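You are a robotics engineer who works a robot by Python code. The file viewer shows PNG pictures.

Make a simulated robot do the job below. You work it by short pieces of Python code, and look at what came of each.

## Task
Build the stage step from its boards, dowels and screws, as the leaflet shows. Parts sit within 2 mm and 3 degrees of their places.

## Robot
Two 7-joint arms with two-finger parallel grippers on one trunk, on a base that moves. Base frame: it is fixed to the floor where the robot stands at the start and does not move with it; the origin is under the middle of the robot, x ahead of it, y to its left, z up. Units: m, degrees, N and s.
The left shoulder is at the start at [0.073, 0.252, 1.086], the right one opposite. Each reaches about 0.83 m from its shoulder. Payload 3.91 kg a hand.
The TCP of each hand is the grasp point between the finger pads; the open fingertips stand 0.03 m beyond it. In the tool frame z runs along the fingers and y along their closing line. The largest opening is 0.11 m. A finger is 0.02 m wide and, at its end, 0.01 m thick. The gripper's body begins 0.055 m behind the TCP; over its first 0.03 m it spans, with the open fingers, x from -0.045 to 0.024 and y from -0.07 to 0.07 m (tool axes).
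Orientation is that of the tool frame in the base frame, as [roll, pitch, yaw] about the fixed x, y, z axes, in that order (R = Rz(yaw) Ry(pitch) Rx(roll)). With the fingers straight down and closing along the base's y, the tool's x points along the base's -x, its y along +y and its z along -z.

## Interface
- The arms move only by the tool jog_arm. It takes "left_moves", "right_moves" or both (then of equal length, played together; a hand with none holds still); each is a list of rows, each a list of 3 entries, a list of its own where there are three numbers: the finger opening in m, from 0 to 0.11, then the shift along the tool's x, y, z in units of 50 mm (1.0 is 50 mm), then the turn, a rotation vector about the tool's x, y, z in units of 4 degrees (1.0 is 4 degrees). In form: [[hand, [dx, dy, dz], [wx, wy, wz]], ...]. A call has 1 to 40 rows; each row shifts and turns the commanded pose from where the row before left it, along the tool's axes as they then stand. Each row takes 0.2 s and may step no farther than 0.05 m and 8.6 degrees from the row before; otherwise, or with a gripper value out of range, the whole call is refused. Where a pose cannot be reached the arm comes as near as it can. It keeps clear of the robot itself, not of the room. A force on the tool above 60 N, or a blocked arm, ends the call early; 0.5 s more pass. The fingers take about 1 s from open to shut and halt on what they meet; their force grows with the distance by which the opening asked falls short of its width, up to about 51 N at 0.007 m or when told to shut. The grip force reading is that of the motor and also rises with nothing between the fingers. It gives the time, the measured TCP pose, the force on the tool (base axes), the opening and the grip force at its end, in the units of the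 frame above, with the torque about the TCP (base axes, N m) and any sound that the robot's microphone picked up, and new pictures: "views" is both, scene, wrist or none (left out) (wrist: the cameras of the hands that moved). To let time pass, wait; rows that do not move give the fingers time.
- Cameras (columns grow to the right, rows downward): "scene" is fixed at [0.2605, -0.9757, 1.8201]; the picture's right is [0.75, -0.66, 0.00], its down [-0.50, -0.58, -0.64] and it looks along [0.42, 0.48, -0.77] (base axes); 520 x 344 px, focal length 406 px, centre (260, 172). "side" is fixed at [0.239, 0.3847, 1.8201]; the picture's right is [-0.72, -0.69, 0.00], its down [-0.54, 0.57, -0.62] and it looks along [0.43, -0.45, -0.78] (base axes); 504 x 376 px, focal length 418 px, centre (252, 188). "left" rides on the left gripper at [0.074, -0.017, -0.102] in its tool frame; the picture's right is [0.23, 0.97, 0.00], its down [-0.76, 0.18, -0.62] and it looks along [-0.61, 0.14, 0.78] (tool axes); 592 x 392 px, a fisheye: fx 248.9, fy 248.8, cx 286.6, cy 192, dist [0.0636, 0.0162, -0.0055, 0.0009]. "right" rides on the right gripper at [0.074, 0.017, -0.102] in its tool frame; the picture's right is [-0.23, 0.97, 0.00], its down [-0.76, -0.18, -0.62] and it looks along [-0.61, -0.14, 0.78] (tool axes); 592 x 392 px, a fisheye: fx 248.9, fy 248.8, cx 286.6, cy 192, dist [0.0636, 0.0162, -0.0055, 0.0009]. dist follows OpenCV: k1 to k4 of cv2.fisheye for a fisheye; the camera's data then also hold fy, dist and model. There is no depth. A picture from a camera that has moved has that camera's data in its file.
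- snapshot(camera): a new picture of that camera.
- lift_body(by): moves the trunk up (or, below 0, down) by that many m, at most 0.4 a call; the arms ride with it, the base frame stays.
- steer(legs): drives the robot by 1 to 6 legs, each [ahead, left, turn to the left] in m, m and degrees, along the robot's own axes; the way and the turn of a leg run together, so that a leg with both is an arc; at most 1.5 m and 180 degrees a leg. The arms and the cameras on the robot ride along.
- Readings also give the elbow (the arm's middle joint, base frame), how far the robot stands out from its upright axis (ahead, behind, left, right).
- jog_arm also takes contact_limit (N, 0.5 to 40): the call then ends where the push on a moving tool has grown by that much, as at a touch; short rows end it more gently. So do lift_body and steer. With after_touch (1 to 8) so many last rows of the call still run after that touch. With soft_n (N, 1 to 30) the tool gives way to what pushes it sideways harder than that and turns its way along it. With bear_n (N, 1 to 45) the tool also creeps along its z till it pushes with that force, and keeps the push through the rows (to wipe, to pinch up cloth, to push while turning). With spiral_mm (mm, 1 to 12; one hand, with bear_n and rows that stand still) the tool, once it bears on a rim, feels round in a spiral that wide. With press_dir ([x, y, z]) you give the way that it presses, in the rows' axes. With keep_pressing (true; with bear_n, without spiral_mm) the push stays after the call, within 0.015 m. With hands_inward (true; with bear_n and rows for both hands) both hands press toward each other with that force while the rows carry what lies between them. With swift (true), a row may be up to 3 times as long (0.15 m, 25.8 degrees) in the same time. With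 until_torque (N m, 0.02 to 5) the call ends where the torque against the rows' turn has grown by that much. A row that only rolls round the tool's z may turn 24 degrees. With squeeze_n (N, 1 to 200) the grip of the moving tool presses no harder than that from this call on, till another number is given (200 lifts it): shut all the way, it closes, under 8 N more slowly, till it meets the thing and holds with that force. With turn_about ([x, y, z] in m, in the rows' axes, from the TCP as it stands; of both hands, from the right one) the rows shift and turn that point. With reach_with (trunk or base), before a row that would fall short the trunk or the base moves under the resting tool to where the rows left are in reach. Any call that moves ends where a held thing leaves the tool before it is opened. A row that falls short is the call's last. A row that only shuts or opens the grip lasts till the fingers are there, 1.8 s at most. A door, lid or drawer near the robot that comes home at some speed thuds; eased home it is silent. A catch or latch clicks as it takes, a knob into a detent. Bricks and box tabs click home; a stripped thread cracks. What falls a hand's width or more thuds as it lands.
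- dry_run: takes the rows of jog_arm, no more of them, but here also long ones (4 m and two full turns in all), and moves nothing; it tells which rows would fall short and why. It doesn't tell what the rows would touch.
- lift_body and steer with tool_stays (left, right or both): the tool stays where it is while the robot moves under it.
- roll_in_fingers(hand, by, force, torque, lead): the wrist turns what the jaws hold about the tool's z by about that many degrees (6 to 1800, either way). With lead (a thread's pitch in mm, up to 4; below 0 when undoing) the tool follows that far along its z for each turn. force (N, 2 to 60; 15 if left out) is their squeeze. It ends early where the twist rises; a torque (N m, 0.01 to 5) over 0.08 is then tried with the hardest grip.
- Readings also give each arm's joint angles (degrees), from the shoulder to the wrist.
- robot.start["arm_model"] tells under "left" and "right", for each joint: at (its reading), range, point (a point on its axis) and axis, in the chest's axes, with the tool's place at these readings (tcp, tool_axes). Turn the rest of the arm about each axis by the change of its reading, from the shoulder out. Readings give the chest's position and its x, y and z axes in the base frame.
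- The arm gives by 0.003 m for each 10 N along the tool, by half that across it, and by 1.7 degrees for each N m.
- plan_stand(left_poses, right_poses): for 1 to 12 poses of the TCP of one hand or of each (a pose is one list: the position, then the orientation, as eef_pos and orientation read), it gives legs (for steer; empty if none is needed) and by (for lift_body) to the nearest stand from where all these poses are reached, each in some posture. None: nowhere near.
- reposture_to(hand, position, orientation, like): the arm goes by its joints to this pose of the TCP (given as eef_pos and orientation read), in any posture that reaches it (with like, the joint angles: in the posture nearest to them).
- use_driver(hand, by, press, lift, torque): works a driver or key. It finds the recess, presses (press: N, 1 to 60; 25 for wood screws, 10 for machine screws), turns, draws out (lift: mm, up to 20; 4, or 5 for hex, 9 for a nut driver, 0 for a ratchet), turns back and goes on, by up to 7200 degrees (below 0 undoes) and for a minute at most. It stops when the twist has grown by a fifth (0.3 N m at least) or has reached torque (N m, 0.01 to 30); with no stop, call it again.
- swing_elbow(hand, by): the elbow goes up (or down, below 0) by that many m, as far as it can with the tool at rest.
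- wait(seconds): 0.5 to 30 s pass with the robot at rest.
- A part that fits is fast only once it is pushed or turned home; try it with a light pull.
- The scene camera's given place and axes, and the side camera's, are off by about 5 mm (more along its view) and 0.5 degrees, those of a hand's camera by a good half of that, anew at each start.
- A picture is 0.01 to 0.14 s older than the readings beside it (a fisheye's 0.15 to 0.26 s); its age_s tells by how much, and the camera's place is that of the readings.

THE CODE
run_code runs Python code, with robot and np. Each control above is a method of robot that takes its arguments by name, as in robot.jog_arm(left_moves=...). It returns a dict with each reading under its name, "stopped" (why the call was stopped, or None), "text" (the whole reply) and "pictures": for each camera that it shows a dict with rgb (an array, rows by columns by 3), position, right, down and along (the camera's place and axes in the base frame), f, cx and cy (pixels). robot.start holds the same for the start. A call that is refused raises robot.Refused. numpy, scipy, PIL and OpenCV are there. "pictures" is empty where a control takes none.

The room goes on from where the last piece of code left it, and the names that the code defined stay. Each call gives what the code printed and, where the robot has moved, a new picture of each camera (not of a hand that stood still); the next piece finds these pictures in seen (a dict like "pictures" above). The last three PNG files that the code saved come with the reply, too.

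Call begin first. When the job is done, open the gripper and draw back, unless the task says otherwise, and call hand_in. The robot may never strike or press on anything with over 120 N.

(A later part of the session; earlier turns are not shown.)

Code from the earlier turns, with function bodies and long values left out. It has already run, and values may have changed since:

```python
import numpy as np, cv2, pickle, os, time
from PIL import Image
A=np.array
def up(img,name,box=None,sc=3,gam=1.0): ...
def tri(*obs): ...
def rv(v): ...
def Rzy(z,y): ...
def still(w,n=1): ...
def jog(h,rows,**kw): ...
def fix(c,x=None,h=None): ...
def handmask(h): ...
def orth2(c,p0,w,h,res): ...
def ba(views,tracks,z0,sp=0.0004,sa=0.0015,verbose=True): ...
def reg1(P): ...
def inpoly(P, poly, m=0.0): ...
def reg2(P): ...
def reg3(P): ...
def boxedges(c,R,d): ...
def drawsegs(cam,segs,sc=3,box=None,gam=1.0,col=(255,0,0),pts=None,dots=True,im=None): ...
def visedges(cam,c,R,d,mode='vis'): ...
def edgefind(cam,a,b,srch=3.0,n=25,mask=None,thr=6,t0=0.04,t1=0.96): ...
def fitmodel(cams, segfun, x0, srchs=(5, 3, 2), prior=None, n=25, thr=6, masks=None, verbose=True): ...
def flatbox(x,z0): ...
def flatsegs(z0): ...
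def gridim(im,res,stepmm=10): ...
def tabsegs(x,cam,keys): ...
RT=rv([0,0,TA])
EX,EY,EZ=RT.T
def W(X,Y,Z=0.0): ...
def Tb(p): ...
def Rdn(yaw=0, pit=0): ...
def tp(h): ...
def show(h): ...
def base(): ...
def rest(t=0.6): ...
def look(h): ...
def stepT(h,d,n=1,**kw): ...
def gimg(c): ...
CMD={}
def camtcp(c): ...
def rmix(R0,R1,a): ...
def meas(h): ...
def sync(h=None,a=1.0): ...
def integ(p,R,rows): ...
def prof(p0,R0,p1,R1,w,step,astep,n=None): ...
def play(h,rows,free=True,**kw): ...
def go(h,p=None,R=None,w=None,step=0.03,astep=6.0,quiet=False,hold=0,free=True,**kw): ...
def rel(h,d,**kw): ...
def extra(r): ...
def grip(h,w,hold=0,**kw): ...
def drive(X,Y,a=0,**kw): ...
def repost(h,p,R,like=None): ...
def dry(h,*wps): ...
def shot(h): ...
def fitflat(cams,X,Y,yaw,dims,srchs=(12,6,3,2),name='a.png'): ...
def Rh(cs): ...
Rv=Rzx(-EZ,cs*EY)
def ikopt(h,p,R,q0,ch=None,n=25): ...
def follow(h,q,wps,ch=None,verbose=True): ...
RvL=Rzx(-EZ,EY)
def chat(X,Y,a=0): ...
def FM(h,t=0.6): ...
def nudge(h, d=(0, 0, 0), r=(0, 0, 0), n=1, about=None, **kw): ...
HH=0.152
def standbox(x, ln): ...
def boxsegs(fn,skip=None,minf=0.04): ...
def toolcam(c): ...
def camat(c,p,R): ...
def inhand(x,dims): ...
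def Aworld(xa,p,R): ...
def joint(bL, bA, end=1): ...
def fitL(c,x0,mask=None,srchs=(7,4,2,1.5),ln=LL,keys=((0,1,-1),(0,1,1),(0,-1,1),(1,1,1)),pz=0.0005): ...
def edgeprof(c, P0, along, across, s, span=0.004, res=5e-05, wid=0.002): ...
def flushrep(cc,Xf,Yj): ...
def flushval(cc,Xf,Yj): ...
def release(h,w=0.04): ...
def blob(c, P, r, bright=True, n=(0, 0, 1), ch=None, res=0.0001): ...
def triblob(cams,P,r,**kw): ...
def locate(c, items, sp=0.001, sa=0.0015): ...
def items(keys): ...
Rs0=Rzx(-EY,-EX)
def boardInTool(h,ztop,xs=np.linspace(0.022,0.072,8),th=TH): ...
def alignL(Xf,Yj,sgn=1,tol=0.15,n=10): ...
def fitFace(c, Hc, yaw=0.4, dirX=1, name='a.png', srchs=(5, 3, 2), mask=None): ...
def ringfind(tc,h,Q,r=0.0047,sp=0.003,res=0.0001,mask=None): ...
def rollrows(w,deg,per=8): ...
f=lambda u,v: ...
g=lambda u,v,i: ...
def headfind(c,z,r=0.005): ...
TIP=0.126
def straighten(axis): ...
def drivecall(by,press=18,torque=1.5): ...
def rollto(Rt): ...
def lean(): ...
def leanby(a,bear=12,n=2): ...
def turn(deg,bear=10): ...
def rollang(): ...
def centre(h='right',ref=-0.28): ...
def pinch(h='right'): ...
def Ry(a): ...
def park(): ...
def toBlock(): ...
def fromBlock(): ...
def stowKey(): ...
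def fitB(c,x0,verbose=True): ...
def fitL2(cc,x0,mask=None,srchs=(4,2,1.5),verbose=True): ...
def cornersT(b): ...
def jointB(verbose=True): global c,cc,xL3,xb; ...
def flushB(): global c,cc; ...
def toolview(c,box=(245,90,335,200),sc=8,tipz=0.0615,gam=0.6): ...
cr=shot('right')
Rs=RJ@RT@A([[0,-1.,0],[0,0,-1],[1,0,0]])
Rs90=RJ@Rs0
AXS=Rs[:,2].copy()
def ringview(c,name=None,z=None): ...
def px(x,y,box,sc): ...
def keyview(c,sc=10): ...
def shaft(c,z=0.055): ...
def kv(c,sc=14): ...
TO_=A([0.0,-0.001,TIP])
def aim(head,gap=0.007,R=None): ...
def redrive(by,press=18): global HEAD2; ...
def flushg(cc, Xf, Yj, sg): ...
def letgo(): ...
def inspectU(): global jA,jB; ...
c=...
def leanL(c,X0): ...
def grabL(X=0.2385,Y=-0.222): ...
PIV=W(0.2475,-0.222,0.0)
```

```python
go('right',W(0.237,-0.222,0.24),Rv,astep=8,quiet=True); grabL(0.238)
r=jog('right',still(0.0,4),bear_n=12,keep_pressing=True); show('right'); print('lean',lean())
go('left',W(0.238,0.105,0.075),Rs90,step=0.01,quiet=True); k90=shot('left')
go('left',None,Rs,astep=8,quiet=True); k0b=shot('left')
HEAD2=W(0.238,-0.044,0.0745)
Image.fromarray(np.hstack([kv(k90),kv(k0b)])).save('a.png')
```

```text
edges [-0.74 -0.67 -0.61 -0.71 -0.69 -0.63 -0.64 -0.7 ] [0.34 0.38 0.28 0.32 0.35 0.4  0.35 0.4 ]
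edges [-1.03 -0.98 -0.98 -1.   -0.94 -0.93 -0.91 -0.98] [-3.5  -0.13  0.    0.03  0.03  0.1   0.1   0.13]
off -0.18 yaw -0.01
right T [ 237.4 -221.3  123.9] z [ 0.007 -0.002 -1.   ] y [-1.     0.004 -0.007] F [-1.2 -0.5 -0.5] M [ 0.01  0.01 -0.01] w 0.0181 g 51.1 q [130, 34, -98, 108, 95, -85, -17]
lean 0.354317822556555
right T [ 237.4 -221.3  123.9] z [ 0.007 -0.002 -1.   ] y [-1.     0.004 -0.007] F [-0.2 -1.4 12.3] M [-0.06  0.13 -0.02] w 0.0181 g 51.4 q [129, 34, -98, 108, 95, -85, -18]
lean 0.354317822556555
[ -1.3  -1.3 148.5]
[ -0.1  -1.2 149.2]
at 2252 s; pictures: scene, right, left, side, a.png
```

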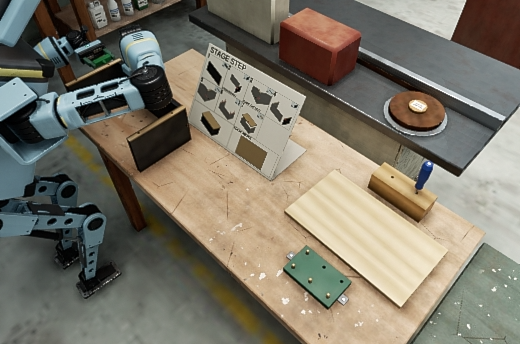

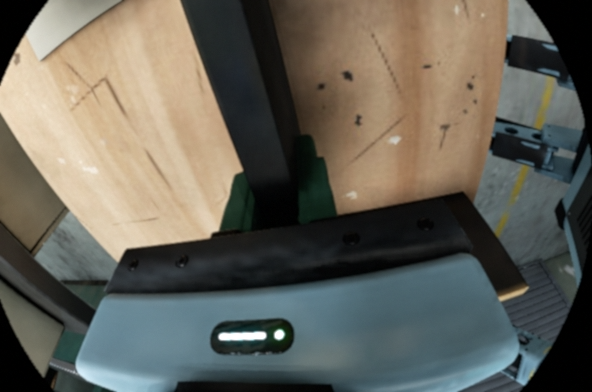

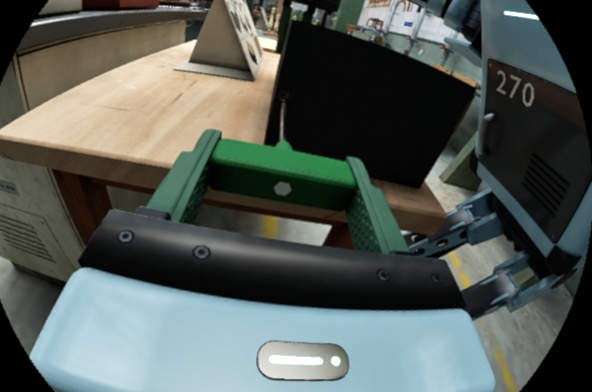

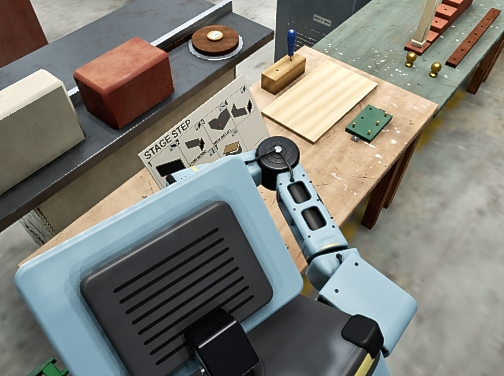

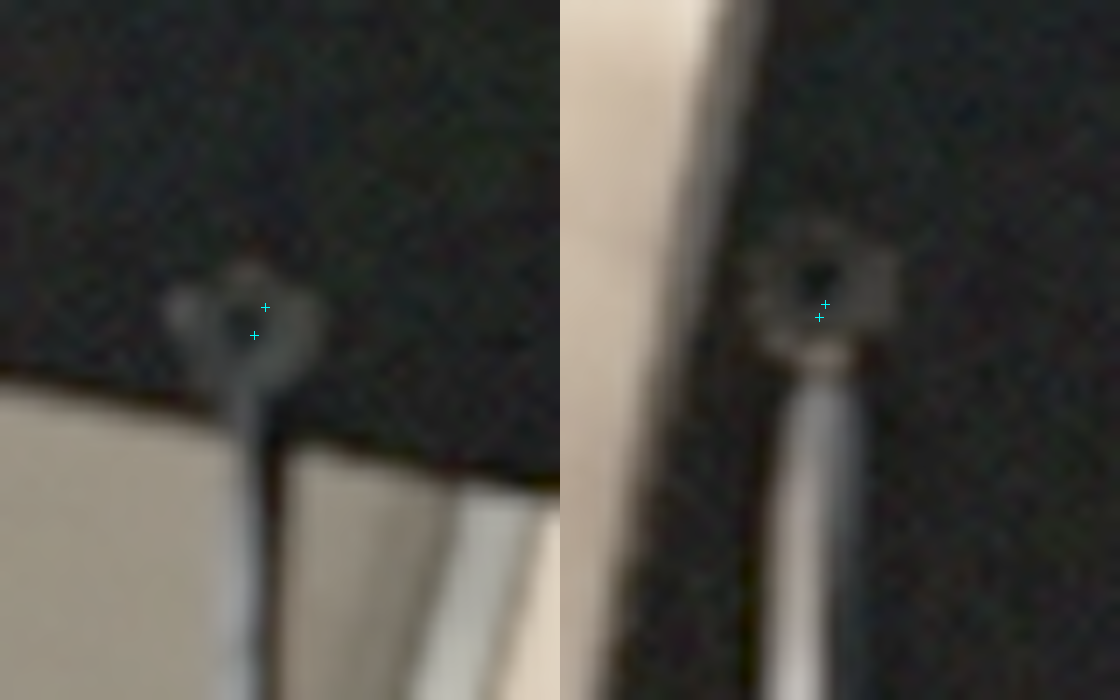

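```python
HEAD2,e=tri((k90,*px(246,330,(265,75),14)),(k0b,*px(260,290,(265,75),14))); print(np.round(Tb(HEAD2)*1000,1),e)
t=Tb(HEAD2); HEAD2=W(t[0],-0.045,t[2]); ca=aim(HEAD2); Image.fromarray(kv(ca)).save('a.png')
r=drivecall(20,press=18,torque=1.5); p,R=meas('left'); print('tip',np.round(Tb(p+R@TO_)*1000,1),'lean %.2f'%lean())
SAX=W(t[0],-0.222,0.076)
if not r['stopped']:
    tq,l=turn(6); tq,l=turn(6)
```

```text
[238.4 -47.   75.3] [0.4, 0.4]
[ -0.5  -1.2 132.9]
stopped: None
  > turned: 19.0
took 71.40000000000009
left T [229.4  79.5  76.9] z [ 0.005 -1.     0.004] y [0.948 0.006 0.317] F [ 0.2 -0.4 -0.7] M [ 0.04 -0.    0.02] w 0.0753 g 49.5 q [44, 18, 1, 96, 108, -89, -89]
right T [ 238.5 -221.4  122.3] z [ 0.007 -0.004 -1.   ] y [-1.     0.006 -0.007] F [ 0.8 -5.6 12.7] M [0.03 0.12 0.  ] w 0.0181 g 50.8 q [129, 34, -98, 108, 95, -85, -18]
tip [229.6 -46.4  76.9] lean 0.41
q7 -94 L [230.1  78.9  75.6] [ 0.1 10.3 -0.7] [-0.01 -0.02 -0.08] w 0.0753 | R lean 0.41 [ 0.1 -7.7 13.1] [0.06 0.11 0.06]
q7 -100 L [230.5  78.8  75.7] [-0.6 11.2 -0.6] [-0.01  0.02 -0.09] w 0.0753 | R lean 0.41 [-0.4 -7.9 13.1] [0.03 0.16 0.05]
at 2331 s; pictures: scene, left, side, a.png
```

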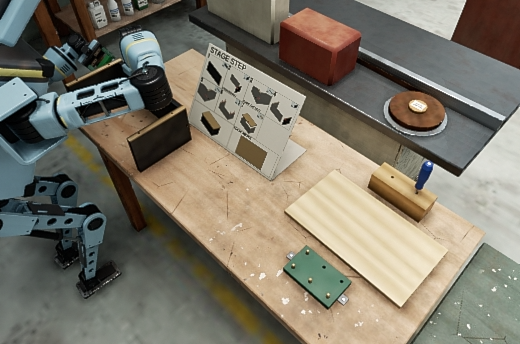

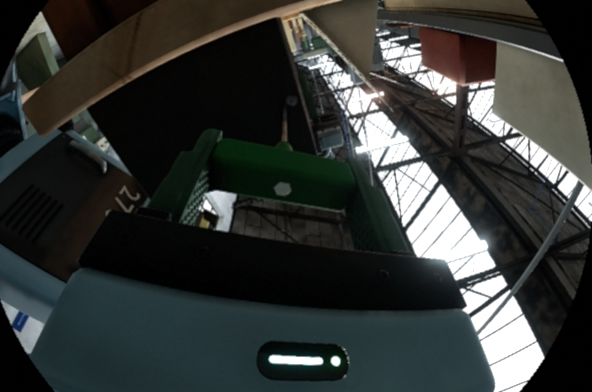

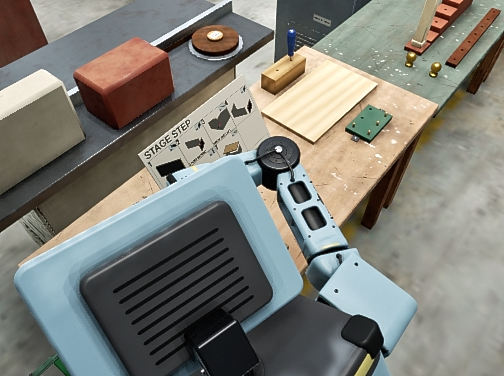

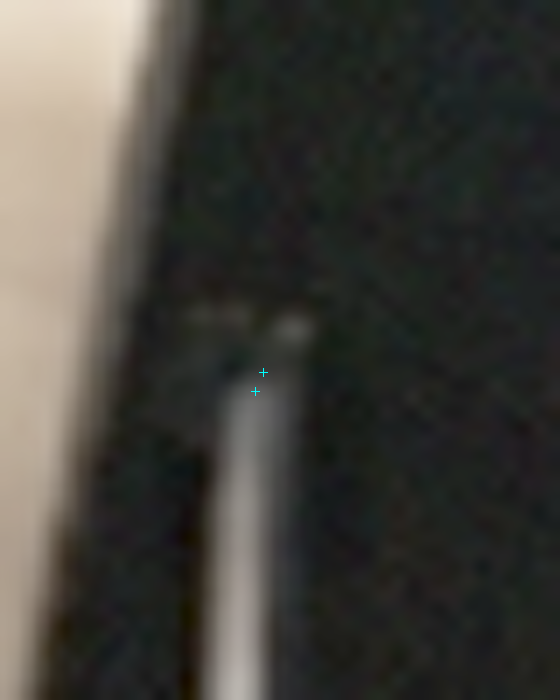

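```python
sync('left'); play('left',[[0.0,[0,0,-0.06],[0,0,0]]]*5,free=False)
HEAD2=W(0.2392,-0.046,0.0753)
rollto(Rs90); go('left',HEAD2-AXS*0.02-Rs90@A([0,0,TIP]),Rs90,step=0.004,quiet=True); k90=shot('left')
go('left',None,Rs,astep=8,quiet=True); k0b=shot('left')
go('left',None,Rs@rv([0,0,-45]),astep=8,quiet=True); k45=shot('left')
def kv(c,sc=14,gam=0.4):
    p0,R0=camtcp(c); hq=R0.T@(HEAD2-p0); print(np.round(hq*1000,1)); return drawsegs(toolcam(c),[],sc,(268,80,302,120),gam=gam,pts=[hq])
Image.fromarray(np.hstack([kv(k90),kv(k0b),kv(k45)])).save('a.png')
```

```text
[  0.6   0.2 144.2]
[ -0.1   1.9 145.2]
[ -1.5   0.8 143.4]
at 2342 s; pictures: scene, left, side, a.png
```

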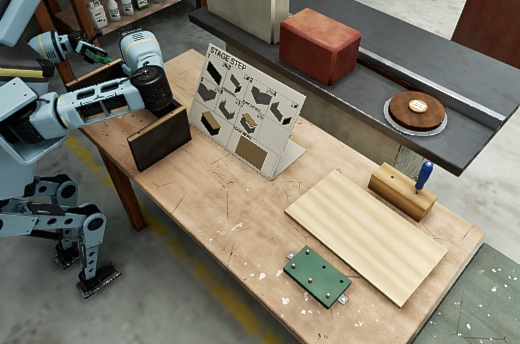

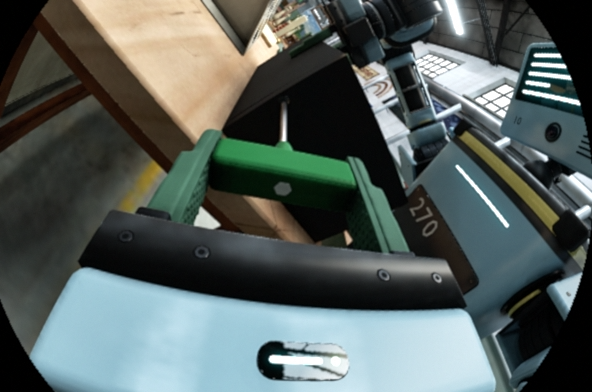

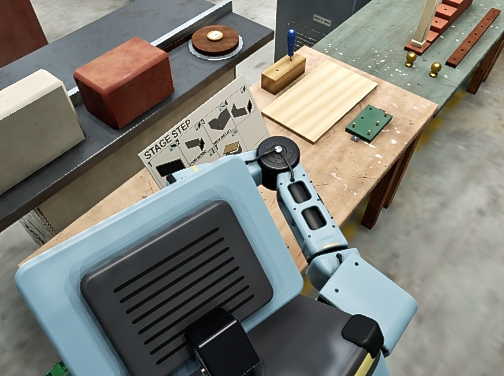

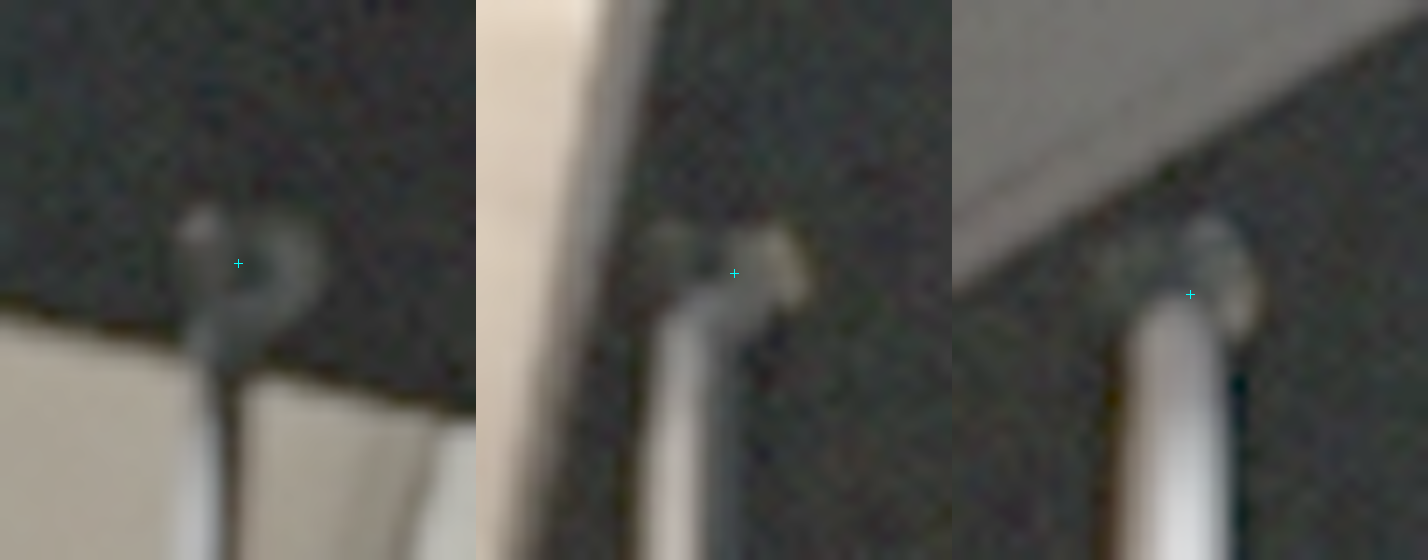

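```python
HEAD2,e=tri((k90,*px(248,272,(268,80),14)),(k0b,*px(246,272,(268,80),14)),(k45,*px(223,283,(268,80),14))); print(np.round(Tb(HEAD2)*1000,1),e)
t=Tb(HEAD2); HEAD2=W(t[0],-0.0462,t[2]); TO_=A([0.0006,-0.0012,TIP])
R8=Rs@rv([0,0,-8]); go('left',None,R8,astep=8,quiet=True); ca=aim(HEAD2,0.004,R8); i1=kv(ca)
for i in range(9):
    nudge('left',(0,-0.8,0)); F,M=FM('left'); p,R=meas('left'); print(np.round(Tb(p+R@TO_)*1000,1),np.round(F,1),np.round(M,2))
    if F[1]>3: break
cb_=shot('left'); Image.fromarray(np.hstack([i1,kv(cb_)])).save('a.png')
```

```text
[240.1 -47.6  74.5] [0.2, 0.2, 0.0]
[  1.3  -1.3 128.8]
[240.4 -44.7  75.4] [-0.1  0.  -1.2] [0.02 0.01 0.01]
[239.9 -44.9  75.5] [ 0.1  0.6 -1.4] [-0.   -0.01  0.01]
[239.5 -45.   75.4] [ 0.2  0.1 -0.7] [0.01 0.02 0.01]
[239.3 -45.4  75. ] [-1.  -0.1 -1.2] [ 0.03 -0.   -0.04]
[239.2 -47.1  74.6] [ 0.6  0.2 -0.2] [0.03 0.01 0.05]
[239.3 -47.2  74.7] [ 0.7 -1.1 -1.4] [ 0.01 -0.02  0.12]
[241.  -47.8  74. ] [ 1.9  0.2 -0.4] [-0.04  0.01  0.18]
[240.8 -48.1  74. ] [ 1.1  0.5 -0.8] [ 0.04 -0.01  0.2 ]
[240.4 -49.9  74.7] [ 0.7  1.8 -1. ] [0.04 0.02 0.14]
[  0.7  -0.9 122. ]
at 2356 s; pictures: scene, left, side, a.png
```

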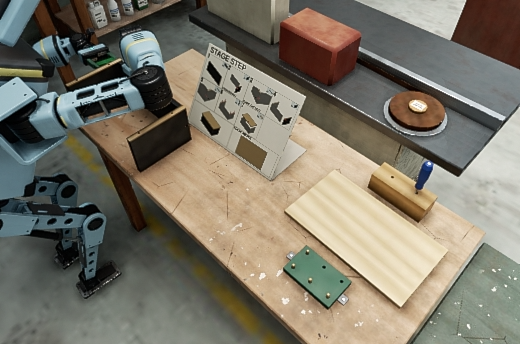

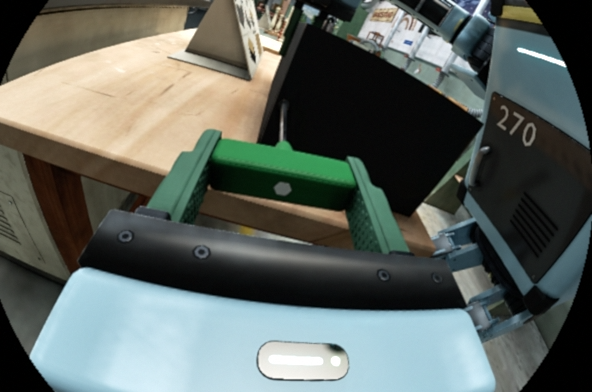

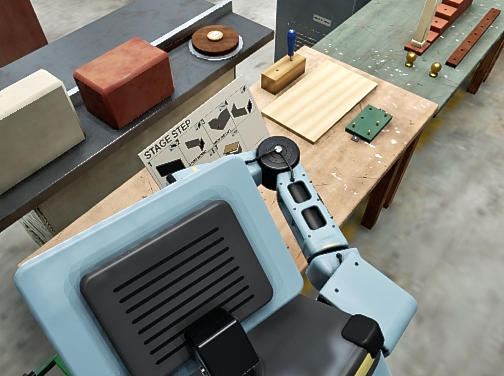

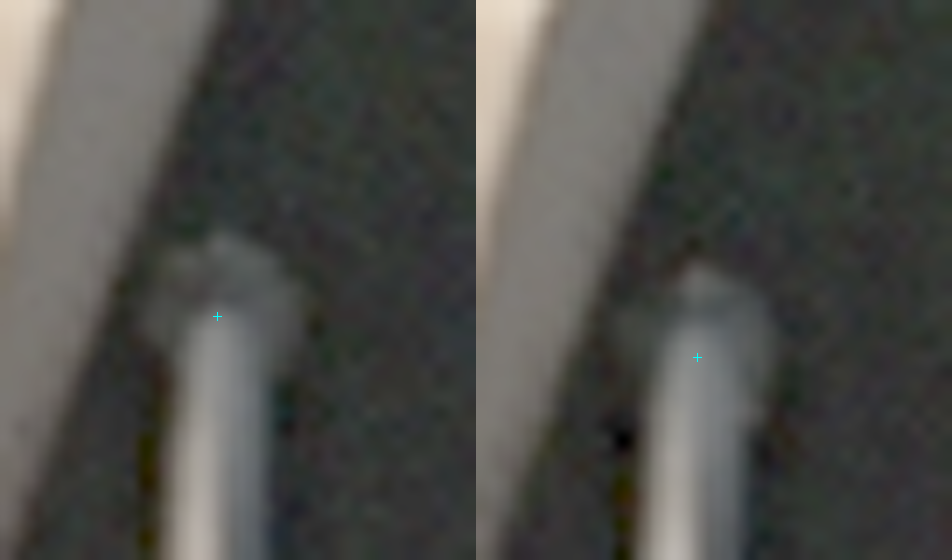

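```python
SAX=W(0.240,-0.222,0.076); tot=0
for i in range(3):
    tq,l=turn(5); tot+=5
if abs(tq)>0.3:
    sync('right')
    for i in range(8):
        leanby(0.4,bear=12)
        if lean()<0.08: break
    show('left')
```

```text
q7 101 L [238.   76.9  75.2] [ 0.3  9.1 -0.1] [-0.06  0.61  0.08] w 0.0753 | R lean 0.43 [ 0.3 -6.2 12.3] [-0.04  0.08  0.  ]
q7 96 L [238.3  77.4  73.8] [ 1.1 10.1 -0.6] [ 0.    0.6  -0.03] w 0.0753 | R lean 0.44 [-0.4 -7.3 13.1] [-0.01  0.06  0.06]
q7 92 L [237.5  76.3  74.8] [ 0.1  8.8 -0.3] [-0.06  0.52  0.05] w 0.0753 | R lean 0.44 [-0.4 -6.7 12.6] [-0.15 -0.07 -0.07]
lean 0.43 [-1.9 -8.5 13.2] [-0.06  0.2  -0.11] [ 238.3 -221.3  124.3] 0.0181
lean 0.16 [-3.4 -8.6 12.7] [ 0.01 -0.56  0.05] [ 238.7 -221.4  124.2] 0.0181
lean 0.15 [-4.2 -8.1 12.3] [ 0.01 -0.55  0.06] [ 238.7 -221.4  124.2] 0.0181
lean 0.08 [-5.  -7.1 12.1] [ 0.01 -0.64  0.05] [ 238.8 -221.4  124.2] 0.0181
left T [237.4  76.2  75. ] z [ 0.008 -1.    -0.005] y [-0.995 -0.008 -0.097] F [ 1.7 10.5 -0.9] M [-0.02  0.61  0.1 ] w 0.0753 g 49.1 q [51, 39, -24, 95, 130, -68, 92]
at 2366 s; pictures: scene, left, side
```

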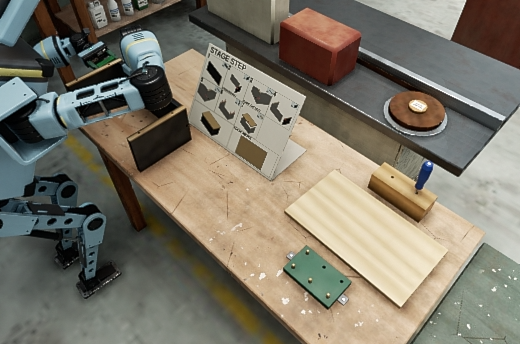

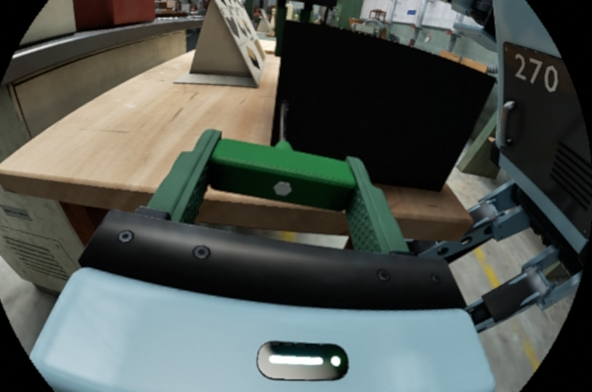

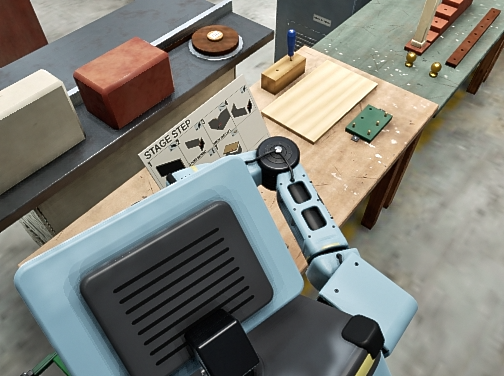

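```python
c=shot('right'); leanL(c,0.2388)
for i in range(14):
    tq,l=turn(6); tot+=6
    if tq>0.8: break
    if l>0.15: leanby(0.3,bear=12)
    if i==4: leanL(shot('right'),0.2388)
print(tot); leanL(shot('right'),0.2388)
```

```text
top front -0.04 top rear 0.76 bottom rear 0.43  lean 0.18 (by top front) -0.12 (by top rear) hand lean 0.12
q7 87 L [238.1  76.1  74.5] [ 0.5  9.4 -0.2] [-0.01  0.6   0.24] w 0.0753 | R lean 0.07 [-4.5 -8.7 12. ] [ 0.02 -0.66  0.05]
q7 82 L [238.8  77.3  75. ] [ 1.6 10.2 -0.5] [0.05 0.62 0.15] w 0.0753 | R lean 0.07 [-4.6 -8.4 12.9] [ 0.02 -0.64  0.05]
q7 76 L [239.   77.3  74.7] [ 2.2 10.8 -1. ] [-0.02  0.61  0.23] w 0.0753 | R lean 0.07 [-6.  -7.8 12.8] [ 0.02 -0.64  0.05]
q7 70 L [238.8  76.2  73.9] [ 0.8  9.1 -0.7] [0.   0.61 0.11] w 0.0753 | R lean 0.07 [-3.7 -7.3 13.3] [ 0.11 -0.66  0.02]
q7 65 L [237.9  75.6  73.8] [ 2.   9.1 -0.8] [-0.02  0.61  0.21] w 0.0753 | R lean 0.07 [-5.5 -7.9 13.4] [ 0.02 -0.61  0.01]
top front 0.01 top rear 0.82 bottom rear 0.41  lean 0.15 (by top front) -0.15 (by top rear) hand lean 0.10
q7 60 L [238.6  76.2  75.6] [ 2.2 10.9  0. ] [0.02 0.63 0.22] w 0.0753 | R lean 0.07 [-5.4 -8.1 12. ] [ 0.01 -0.61  0.06]
q7 54 L [238.5  76.2  75.5] [ 2.2 10.7 -0.7] [0.02 0.61 0.21] w 0.0753 | R lean 0.07 [-4.8 -8.9 12.5] [ 0.03 -0.64  0.02]
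q7 49 L [238.3  76.2  75.7] [ 2.4 10.7 -1. ] [-0.01  0.68  0.21] w 0.0753 | R lean 0.06 [-4.9 -7.5 11.4] [ 0.05 -0.76  0.04]
q7 43 L [239.1  76.1  75.4] [ 0.7 10.1 -0.6] [0.01 0.62 0.16] w 0.0753 | R lean 0.08 [-4.8 -8.  13.1] [ 0.06 -0.66  0.07]
q7 38 L [238.9  76.6  74.9] [ 2.4 10.2  0.4] [-0.02  1.09  0.16] w 0.0753 | R lean 0.26 [-5.6 -8.2 12.6] [ 0.05 -0.79  0.06]
75
top front -0.60 top rear 0.58 bottom rear 0.93  lean 0.58 (by top front) 0.13 (by top rear) hand lean 0.28
at 2382 s; pictures: scene, left, side
```

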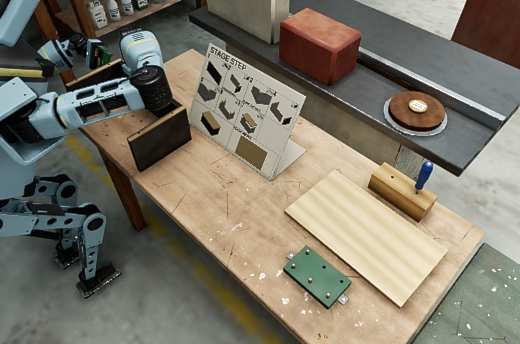

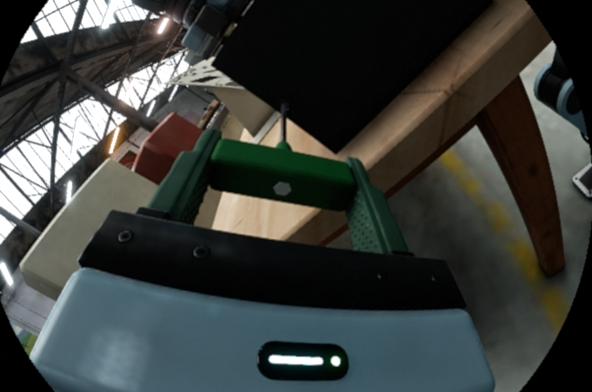

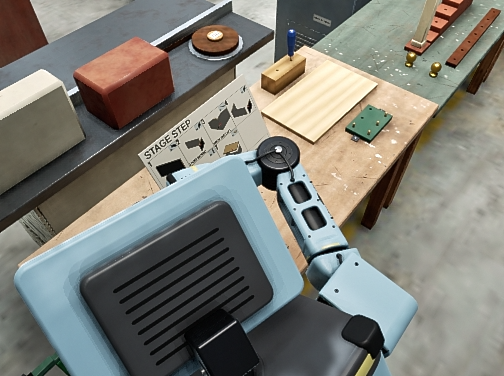

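```python
def rearB(c):
    # height of the bottom edge of side B as the left camera sees it, front to rear
    p0,R0=camtcp(c); cc=camat(c,p0,R0); s=np.linspace(-0.12,-0.01,12)
    e=edgeprof(cc,W(0.249,-0.0465,0),EX,EZ,s,0.004); ok=np.isfinite(e); pf=np.polyfit(s[ok]*1000,e[ok],1); print('B bottom edge slope %.2f deg, z %.2f'%(-np.degrees(pf[0]),np.polyval(pf,0)),e)
def rearBR(c):
    p0,R0=camtcp(c); cc=camat(c,p0,R0); s=np.linspace(-0.2,-0.06,12)
    e=edgeprof(cc,W(0.249,-0.0645,0),EX,EZ,s,0.005); ok=np.isfinite(e); pf=np.polyfit(s[ok]*1000,e[ok],1); print('B inner bottom edge slope %.2f deg, z %.2f'%(-np.degrees(pf[0]),np.polyval(pf,0)),e)
c=shot('right'); rearBR(c); rearB(shot('left'))
for i in range(4):
    leanby(0.4,bear=12); c=shot('right'); leanL(c,0.2388); rearBR(c); rearB(shot('left')); show('left')
    if lean()<0.0: break
```

```text
B inner bottom edge slope 0.19 deg, z -3.29 [-2.54 -2.68 -2.8  -2.73 -2.83 -2.66 -2.99 -2.92 -2.96 -2.89 -3.03 -3.15]
B bottom edge slope -0.36 deg, z -1.27 [-2.38 -1.9  -1.61 -2.34 -1.41 -1.43 -1.6  -1.66 -1.38 -1.58 -1.28 -1.61]
lean 0.03 [-6.4 -8.3 12.3] [ 0.03 -0.95  0.01] [ 238.8 -222.1  122.9] 0.0181
top front 1.06 top rear 2.12 bottom rear 1.60  lean 0.20 (by top front) -0.20 (by top rear) hand lean 0.00
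B inner bottom edge slope 0.36 deg, z -1.61 [-0.25 -0.54 -0.47 -0.65 -0.68 -0.84 -0.75 -1.1  -0.92 -0.89 -1.24 -1.25]
B bottom edge slope -0.48 deg, z -0.54 [-1.97 -1.24 -1.16 -1.68 -1.05 -0.94 -0.75 -0.95 -0.94 -0.87 -0.57 -0.91]
left T [238.9  76.5  75. ] z [ 0.01 -1.    0.  ] y [-0.421 -0.004 -0.907] F [ 1.7 10.7 -1.5] M [-0.03  0.94  0.23] w 0.0753 g 49.2 q [48, 31, -14, 95, 120, -75, 38]
lean -0.39 [-6.5 -7.5 11.9] [ 0.01 -0.98  0.04] [ 239.9 -221.4  124.4] 0.0181
top front 2.40 top rear 0.01 bottom rear 1.80  lean -0.22 (by top front) 0.67 (by top rear) hand lean -0.42
B inner bottom edge slope 0.11 deg, z -2.58 [-2.21 -2.18 -2.19 -2.3  -2.33 -2.35 -2.32 -2.53 -2.34 -2.36 -2.45 -2.44]
B bottom edge slope -0.44 deg, z -0.59 [-2.03 -1.16 -1.06 -1.69 -0.97 -0.95 -0.86 -0.97 -0.89 -0.85 -0.59 -1.01]
left T [239.   76.5  74.9] z [ 0.011 -1.     0.   ] y [-0.421 -0.005 -0.907] F [ 1.8  9.6 -0.8] M [-0.03  0.98  0.25] w 0.0753 g 49.3 q [48, 31, -14, 95, 120, -75, 38]
at 2388 s; pictures: scene, side
```

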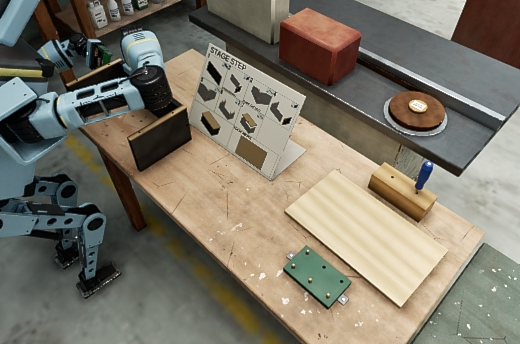

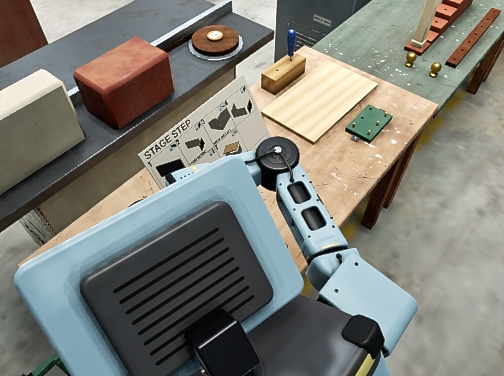

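```python
for i in range(12):
    tq,l=turn(2); tot+=2
    if l>0.03:
        leanby(0.3,bear=12)
    if tq>1.75: break
c=shot('right'); leanL(c,0.2388); rearB(shot('left')); print(tot)
```

```text
q7 37 L [237.   75.4  74.5] [ 1.2 10.4  0.6] [-0.06  1.01  0.3 ] w 0.0753 | R lean -0.43 [-5.4 -6.8 12.5] [ 0.03 -1.08  0.  ]
q7 34 L [238.3  75.6  74. ] [ 2.5 10.1  0.3] [-0.15  1.01  0.21] w 0.0753 | R lean -0.41 [-6.  -7.3 13. ] [-0.03 -0.94  0.06]
q7 32 L [239.   75.5  74.7] [ 2.5  8.6 -0.5] [-0.05  0.98  0.3 ] w 0.0753 | R lean -0.40 [-6.2 -7.2 12.3] [-0.05 -0.94  0.03]
q7 30 L [237.9  75.8  73.8] [2.8 8.4 0.2] [-0.13  1.06  0.3 ] w 0.0753 | R lean -0.41 [-5.7 -8.2 12.6] [-0.16 -0.9  -0.07]
q7 29 L [238.1  74.9  75. ] [ 2.4 11.6  0.3] [-0.06  1.03  0.29] w 0.0753 | R lean -0.40 [-6.  -9.  12.5] [-0.01 -1.01  0.03]
q7 28 L [238.   74.8  75.1] [ 1.9 10.2  0. ] [-0.07  1.11  0.35] w 0.0753 | R lean -0.40 [-5.8 -9.1 11.8] [-0.02 -1.07  0.  ]
q7 26 L [237.9  74.8  75.1] [ 1.  11.   0.6] [-0.11  1.26  0.27] w 0.0753 | R lean -0.40 [-5.9 -7.8 11.2] [-0.02 -1.08 -0.01]
q7 24 L [238.2  75.6  75.6] [2.3 9.2 0.7] [-0.13  1.41  0.25] w 0.0753 | R lean -0.40 [-7.  -8.5 12.1] [ 0.02 -0.95  0.02]
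q7 23 L [237.9  75.6  75.7] [ 1.3 10.1  0.1] [-0.15  1.43  0.3 ] w 0.0753 | R lean -0.40 [-5.6 -8.3 13.1] [ 0.02 -0.99 -0.01]
q7 21 L [238.2  75.6  75.8] [ 2.9 10.3 -0.3] [-0.09  1.65  0.28] w 0.0753 | R lean -0.40 [-6.2 -8.2 12.2] [-0.04 -1.    0.  ]
q7 19 L [238.7  74.8  73.1] [1.8 9.8 0.5] [-0.13  1.72  0.29] w 0.0753 | R lean -0.40 [-5.  -8.3 12.5] [ 0.06 -0.92  0.05]
q7 17 L [239.4  75.7  74.5] [ 1.9 10.2  1.3] [-0.12  1.88  0.26] w 0.0753 | R lean -0.40 [-6.2 -7.4 12.3] [ 0.01 -1.15  0.  ]
top front 2.42 top rear 0.20 bottom rear 1.92  lean -0.19 (by top front) 0.65 (by top rear) hand lean -0.39
B bottom edge slope -0.61 deg, z -0.37 [-1.69 -1.58 -1.46 -2.14  0.23 -1.45 -1.23  0.   -1.46 -0.93 -0.99 -0.02]
99
at 2405 s; pictures: scene, left, side
```

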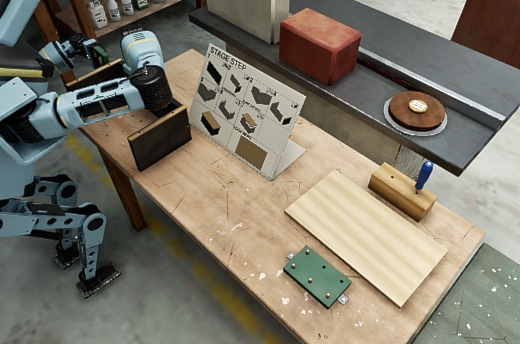

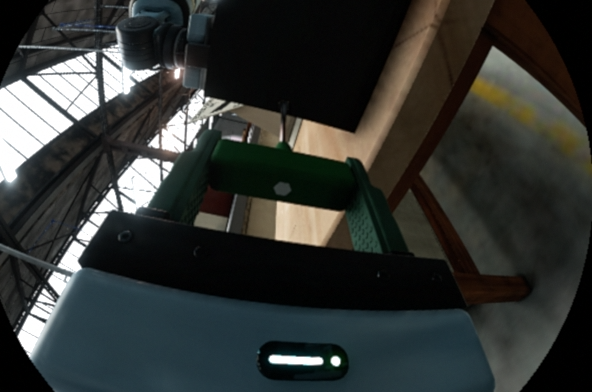

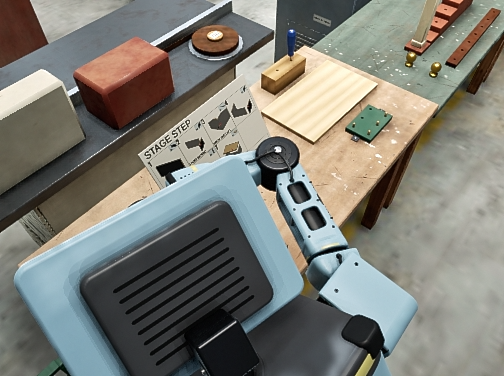

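```python
tq,l=turn(-2,bear=6); leanby(-0.6,bear=12); tq,l=turn(-1.5,bear=3); leanby(-0.6,bear=10)
play('left',[[0.0,[0,0,-0.06],[0,0,0]]]*6,free=False); show('left'); leanby(-0.6,bear=6)
go('left',W(0.238,0.17,0.10),None,quiet=True); go('left',None,Rs,quiet=True,astep=8)
letgo(); inspectU()
```

```text
q7 17 L [238.   75.8  74.6] [2.8 5.9 0. ] [-0.13  0.89  0.42] w 0.0753 | R lean -0.40 [-6.3 -7.4 12.5] [-0.03 -1.    0.01]
lean -0.39 [-2.2 -6.9 12.5] [-0.01 -0.7   0.08] [ 240.1 -221.5  124.3] 0.0181
q7 18 L [238.8  77.   76.2] [ 2.2  1.9 -0.7] [-0.06  0.27  0.37] w 0.0753 | R lean -0.39 [-1.8 -6.2 12.6] [-0.03 -0.67  0.  ]
lean -0.38 [-0.2 -5.8 10.5] [-0.04 -0.27  0.06] [ 240.1 -221.5  124.3] 0.0181
left T [237.   91.5  74. ] z [ 0.004 -1.    -0.003] y [-0.04   0.003 -0.999] F [ 0.7 -0.3 -1.2] M [ 0.04 -0.01  0.01] w 0.0753 g 49.6 q [47, 30, -10, 94, 119, -80, 16]
lean -0.31 [ 1.9 -3.8  6.4] [-0.05  0.07  0.04] [ 240.1 -221.4  124.3] 0.0181
right T [ 240.2 -221.3  124.4] z [-0.005  0.    -1.   ] y [-1.     0.003  0.005] F [-0.  -0.3  0.5] M [ 0.01 -0.    0.01] w 0.0397 g 0.2 q [129, 34, -97, 107, 96, -85, -18]
[2.27 2.15 2.22 2.32 2.34 2.25 2.22 2.21] [2.31 2.28 2.2 ]
[1.97 2.03 2.06 2.03 2.13 2.11 2.11 2.09] [2.21 2.19 2.42]
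B [0.01, 0.09]
[2.31 2.2  2.31 2.34 2.35 2.36 2.44 2.34] [2.22 2.21 2.13]
[2.24 2.21 2.17 2.19 2.23 2.22 2.21 2.25] [2.6  2.58 2.59]
A [-0.26, 0.36]
at 2436 s; pictures: scene, right, left, side, a.png, b.png
```

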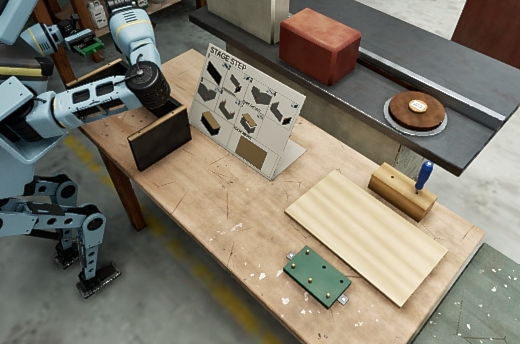

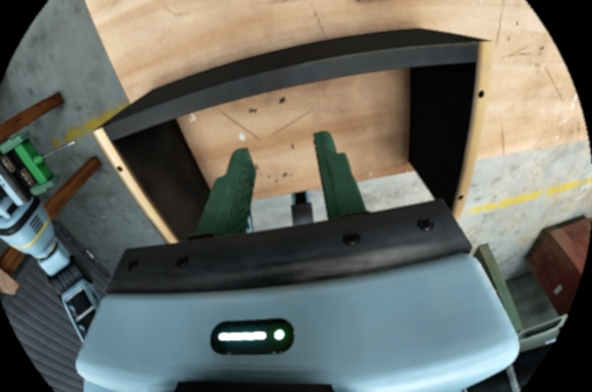

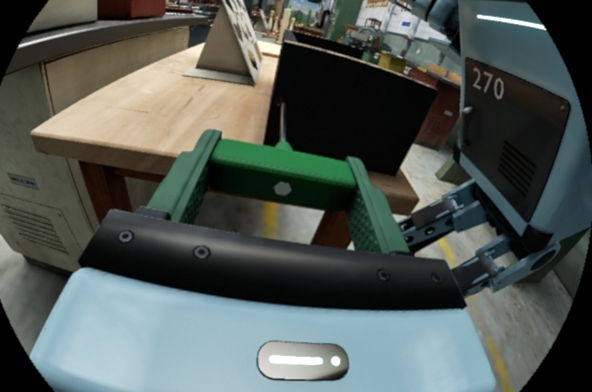

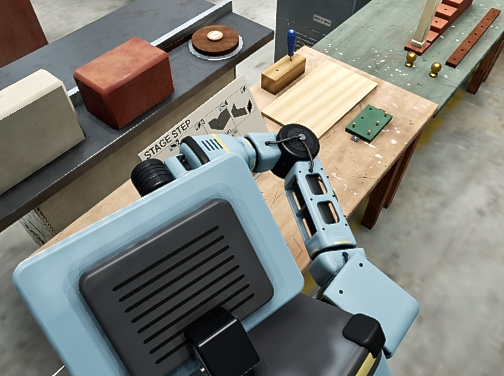

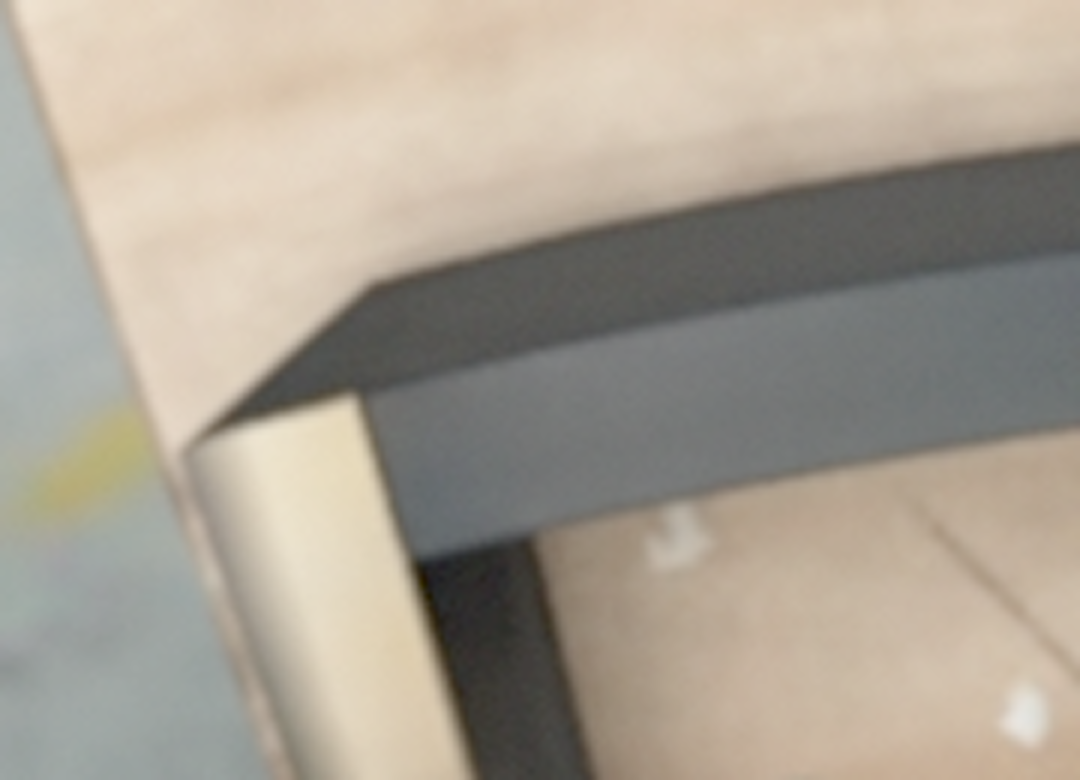

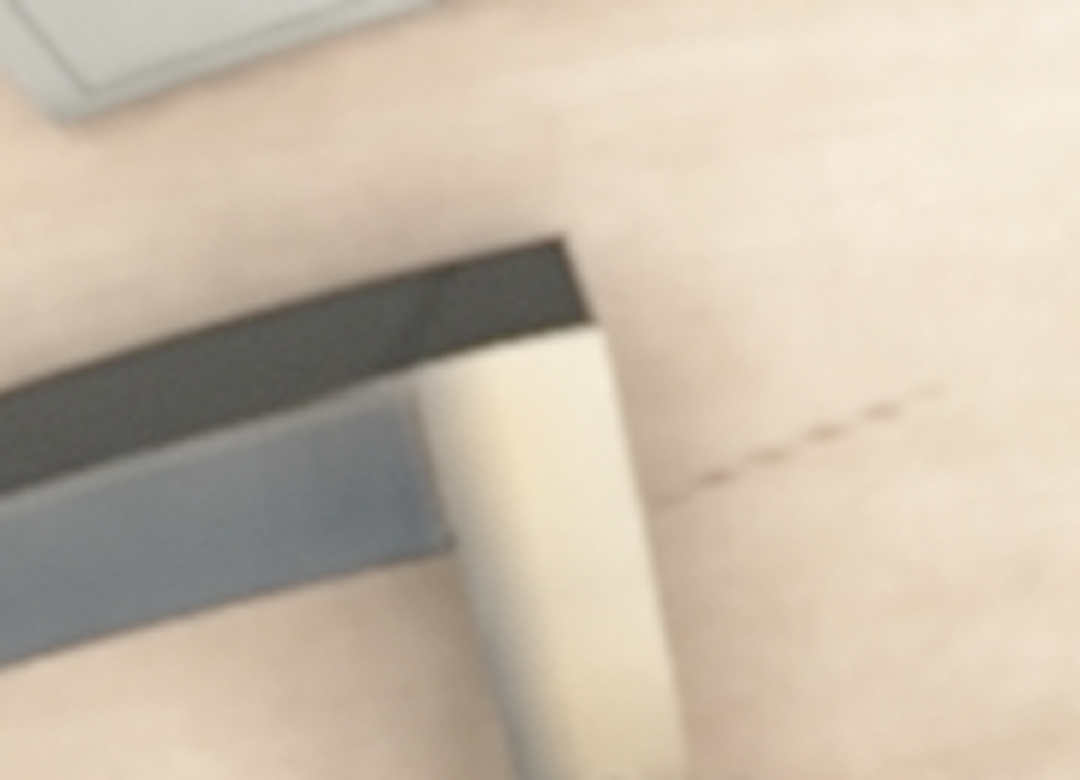

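```python
go('right',W(0.20,-0.25,0.29),Rv,astep=8,quiet=True); park(); b=base()
go('left',W(0.236,0.19,0.13),Rs0,quiet=True); go('left',W(0.22,0.20,0.28),Rdn(),quiet=True); go('left',W(b[0]+0.34,b[1]+0.19,0.33),Rdn())
drive(-0.40,-0.10); toBlock()
go('left',W(0.40,-1.06,0.30),RvL,quiet=True); kn5=shot('left')
KH3=W(0.5398,-1.0768,0.0702)
Rk1=Rzy(RT@A([0.005,0,-1]),RT@rv([0,0,-0.7])@A([1,0,0]))
go('left',KH3+EZ*0.03-Rk1@TO_,Rk1,step=0.02); go('left',KH3+EZ*0.008-Rk1@TO_,Rk1,step=0.008)
c=shot('left'); tc=toolcam(c); p0,R0=camtcp(c); hq=R0.T@(KH3-p0); hb,_=blob(tc,hq,0.005,bright=False); print(hq*1000,hb*1000)
Image.fromarray(np.hstack([keyview(kn5),cv2.resize(drawsegs(tc,[],12,(265,80,305,130),gam=0.8,pts=[TO_,TO_+A([0,0,0.008]),hq]),(544,680))])).save('a.png')
```

```text
go err 2.0mm 0.5deg left T [ 93.8 100.  328.7] z [ 0.004  0.005 -1.   ] y [0.006 1.    0.005] F [ 0.  -0.7 -0.5] M [ 0.04 -0.01  0.03] w 0.0753 g 49.4 q [149, 47, -77, 125, 126, -105, 85]
base [-0.403  -0.0994  0.0508] None
base [-0.4079 -1.0767 -0.4492] None
base [ -0.2076  -1.0831 -21.8492] None
go err 3.9mm 0.1deg left T [  538.6 -1080.9   226.3] z [ 0.005 -0.    -1.   ] y [ 1.    -0.015  0.005] F [ 0.3 -0.  -0.2] M [ 0.02  0.02 -0.02] w 0.0753 g 48.9 q [131, 18, -91, 32, 93, -99, -55]
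go err 1.9mm 0.1deg left T [  541.9 -1077.2   205.3] z [ 0.005 -0.    -1.   ] y [ 1.    -0.013  0.005] F [ 0.1 -0.3 -0.8] M [ 0.01  0.01 -0.03] w 0.0753 g 48.9 q [129, 19, -90, 34, 92, -97, -54]
[  1.3038  -3.1839 134.0398] [  0.1271  -2.1663 134.0398]
at 2475 s; pictures: scene, right, left, side, a.png
```

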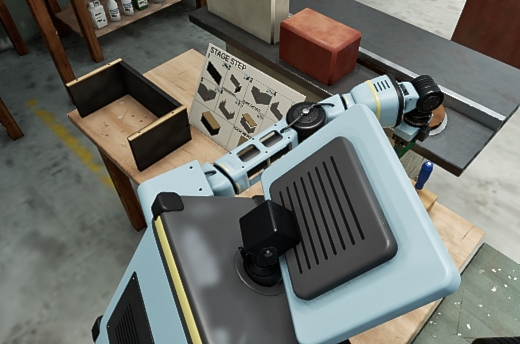

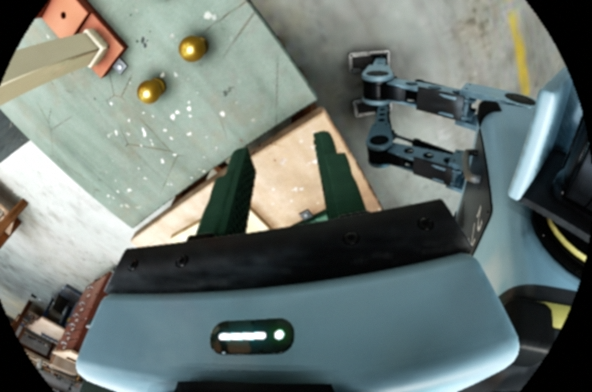

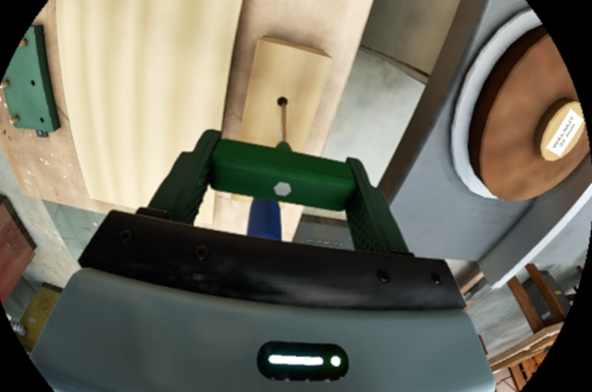

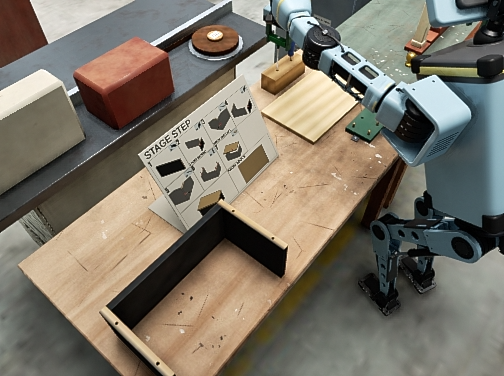

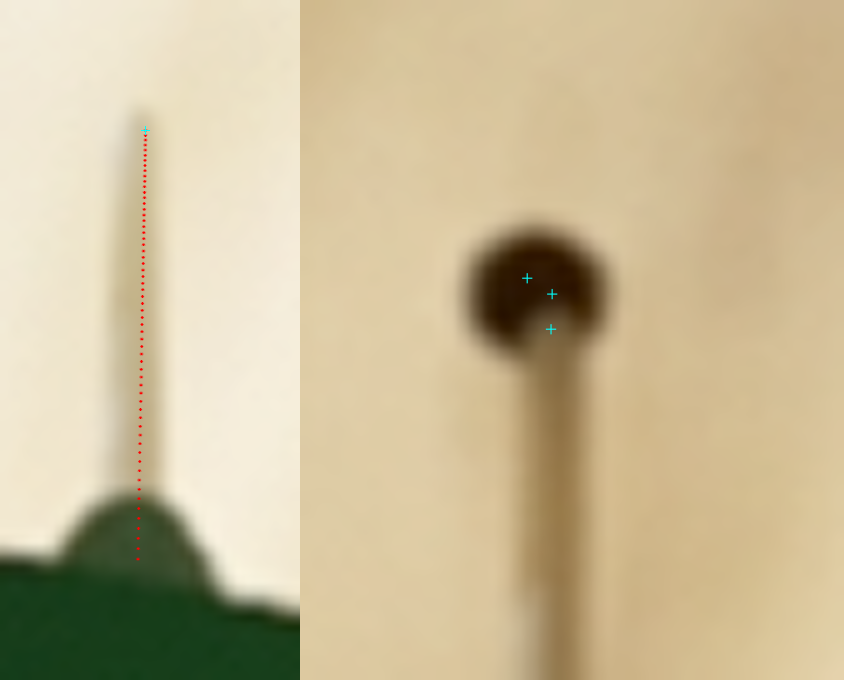

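```python
nudge('left',(-1.0,0,0))
c1,c2=stowKey(); up(c2,'a.png',(130,30,450,250),4,gam=0.7)
VT2=[]
go('left',W(0.42,-1.02,0.27),RvL,w=0.108,quiet=True); VT2.append(shot('left'))
go('left',W(0.30,-0.98,0.27),RvL,quiet=True); VT2.append(shot('left'))
go('left',W(0.36,-1.10,0.29),Rdn(-22),quiet=True); VT2.append(shot('left'))
go('left',W(0.17,-1.03,0.33),Rdn(-22),w=0.03,quiet=True); VT2.append(shot('left'))
up(VT2[2],'b.png',sc=2)
```

```text
left T [  540.9 -1077.6   132.4] z [ 0.007  0.003 -1.   ] y [ 1.    -0.011  0.007] F [-0.2  0.   0.6] M [-0.   -0.02  0.01] w 0.0753 g 48.6 q [122, 21, -90, 39, 90, -91, -51]
  > stopped in row 28 (left hand): the force on the tool changed by as much as was asked; the commanded pose now lies on the row's line, as far along as the tool got
left T [  540.7 -1077.8   132.4] z [ 0.007  0.002 -1.   ] y [ 1.    -0.011  0.007] F [-0.2  0.4 -0.4] M [0.   0.01 0.02] w 0.1085 g 0.0 q [122, 22, -90, 40, 90, -91, -51]
at 2502 s; pictures: scene, left, side, a.png, b.png
```

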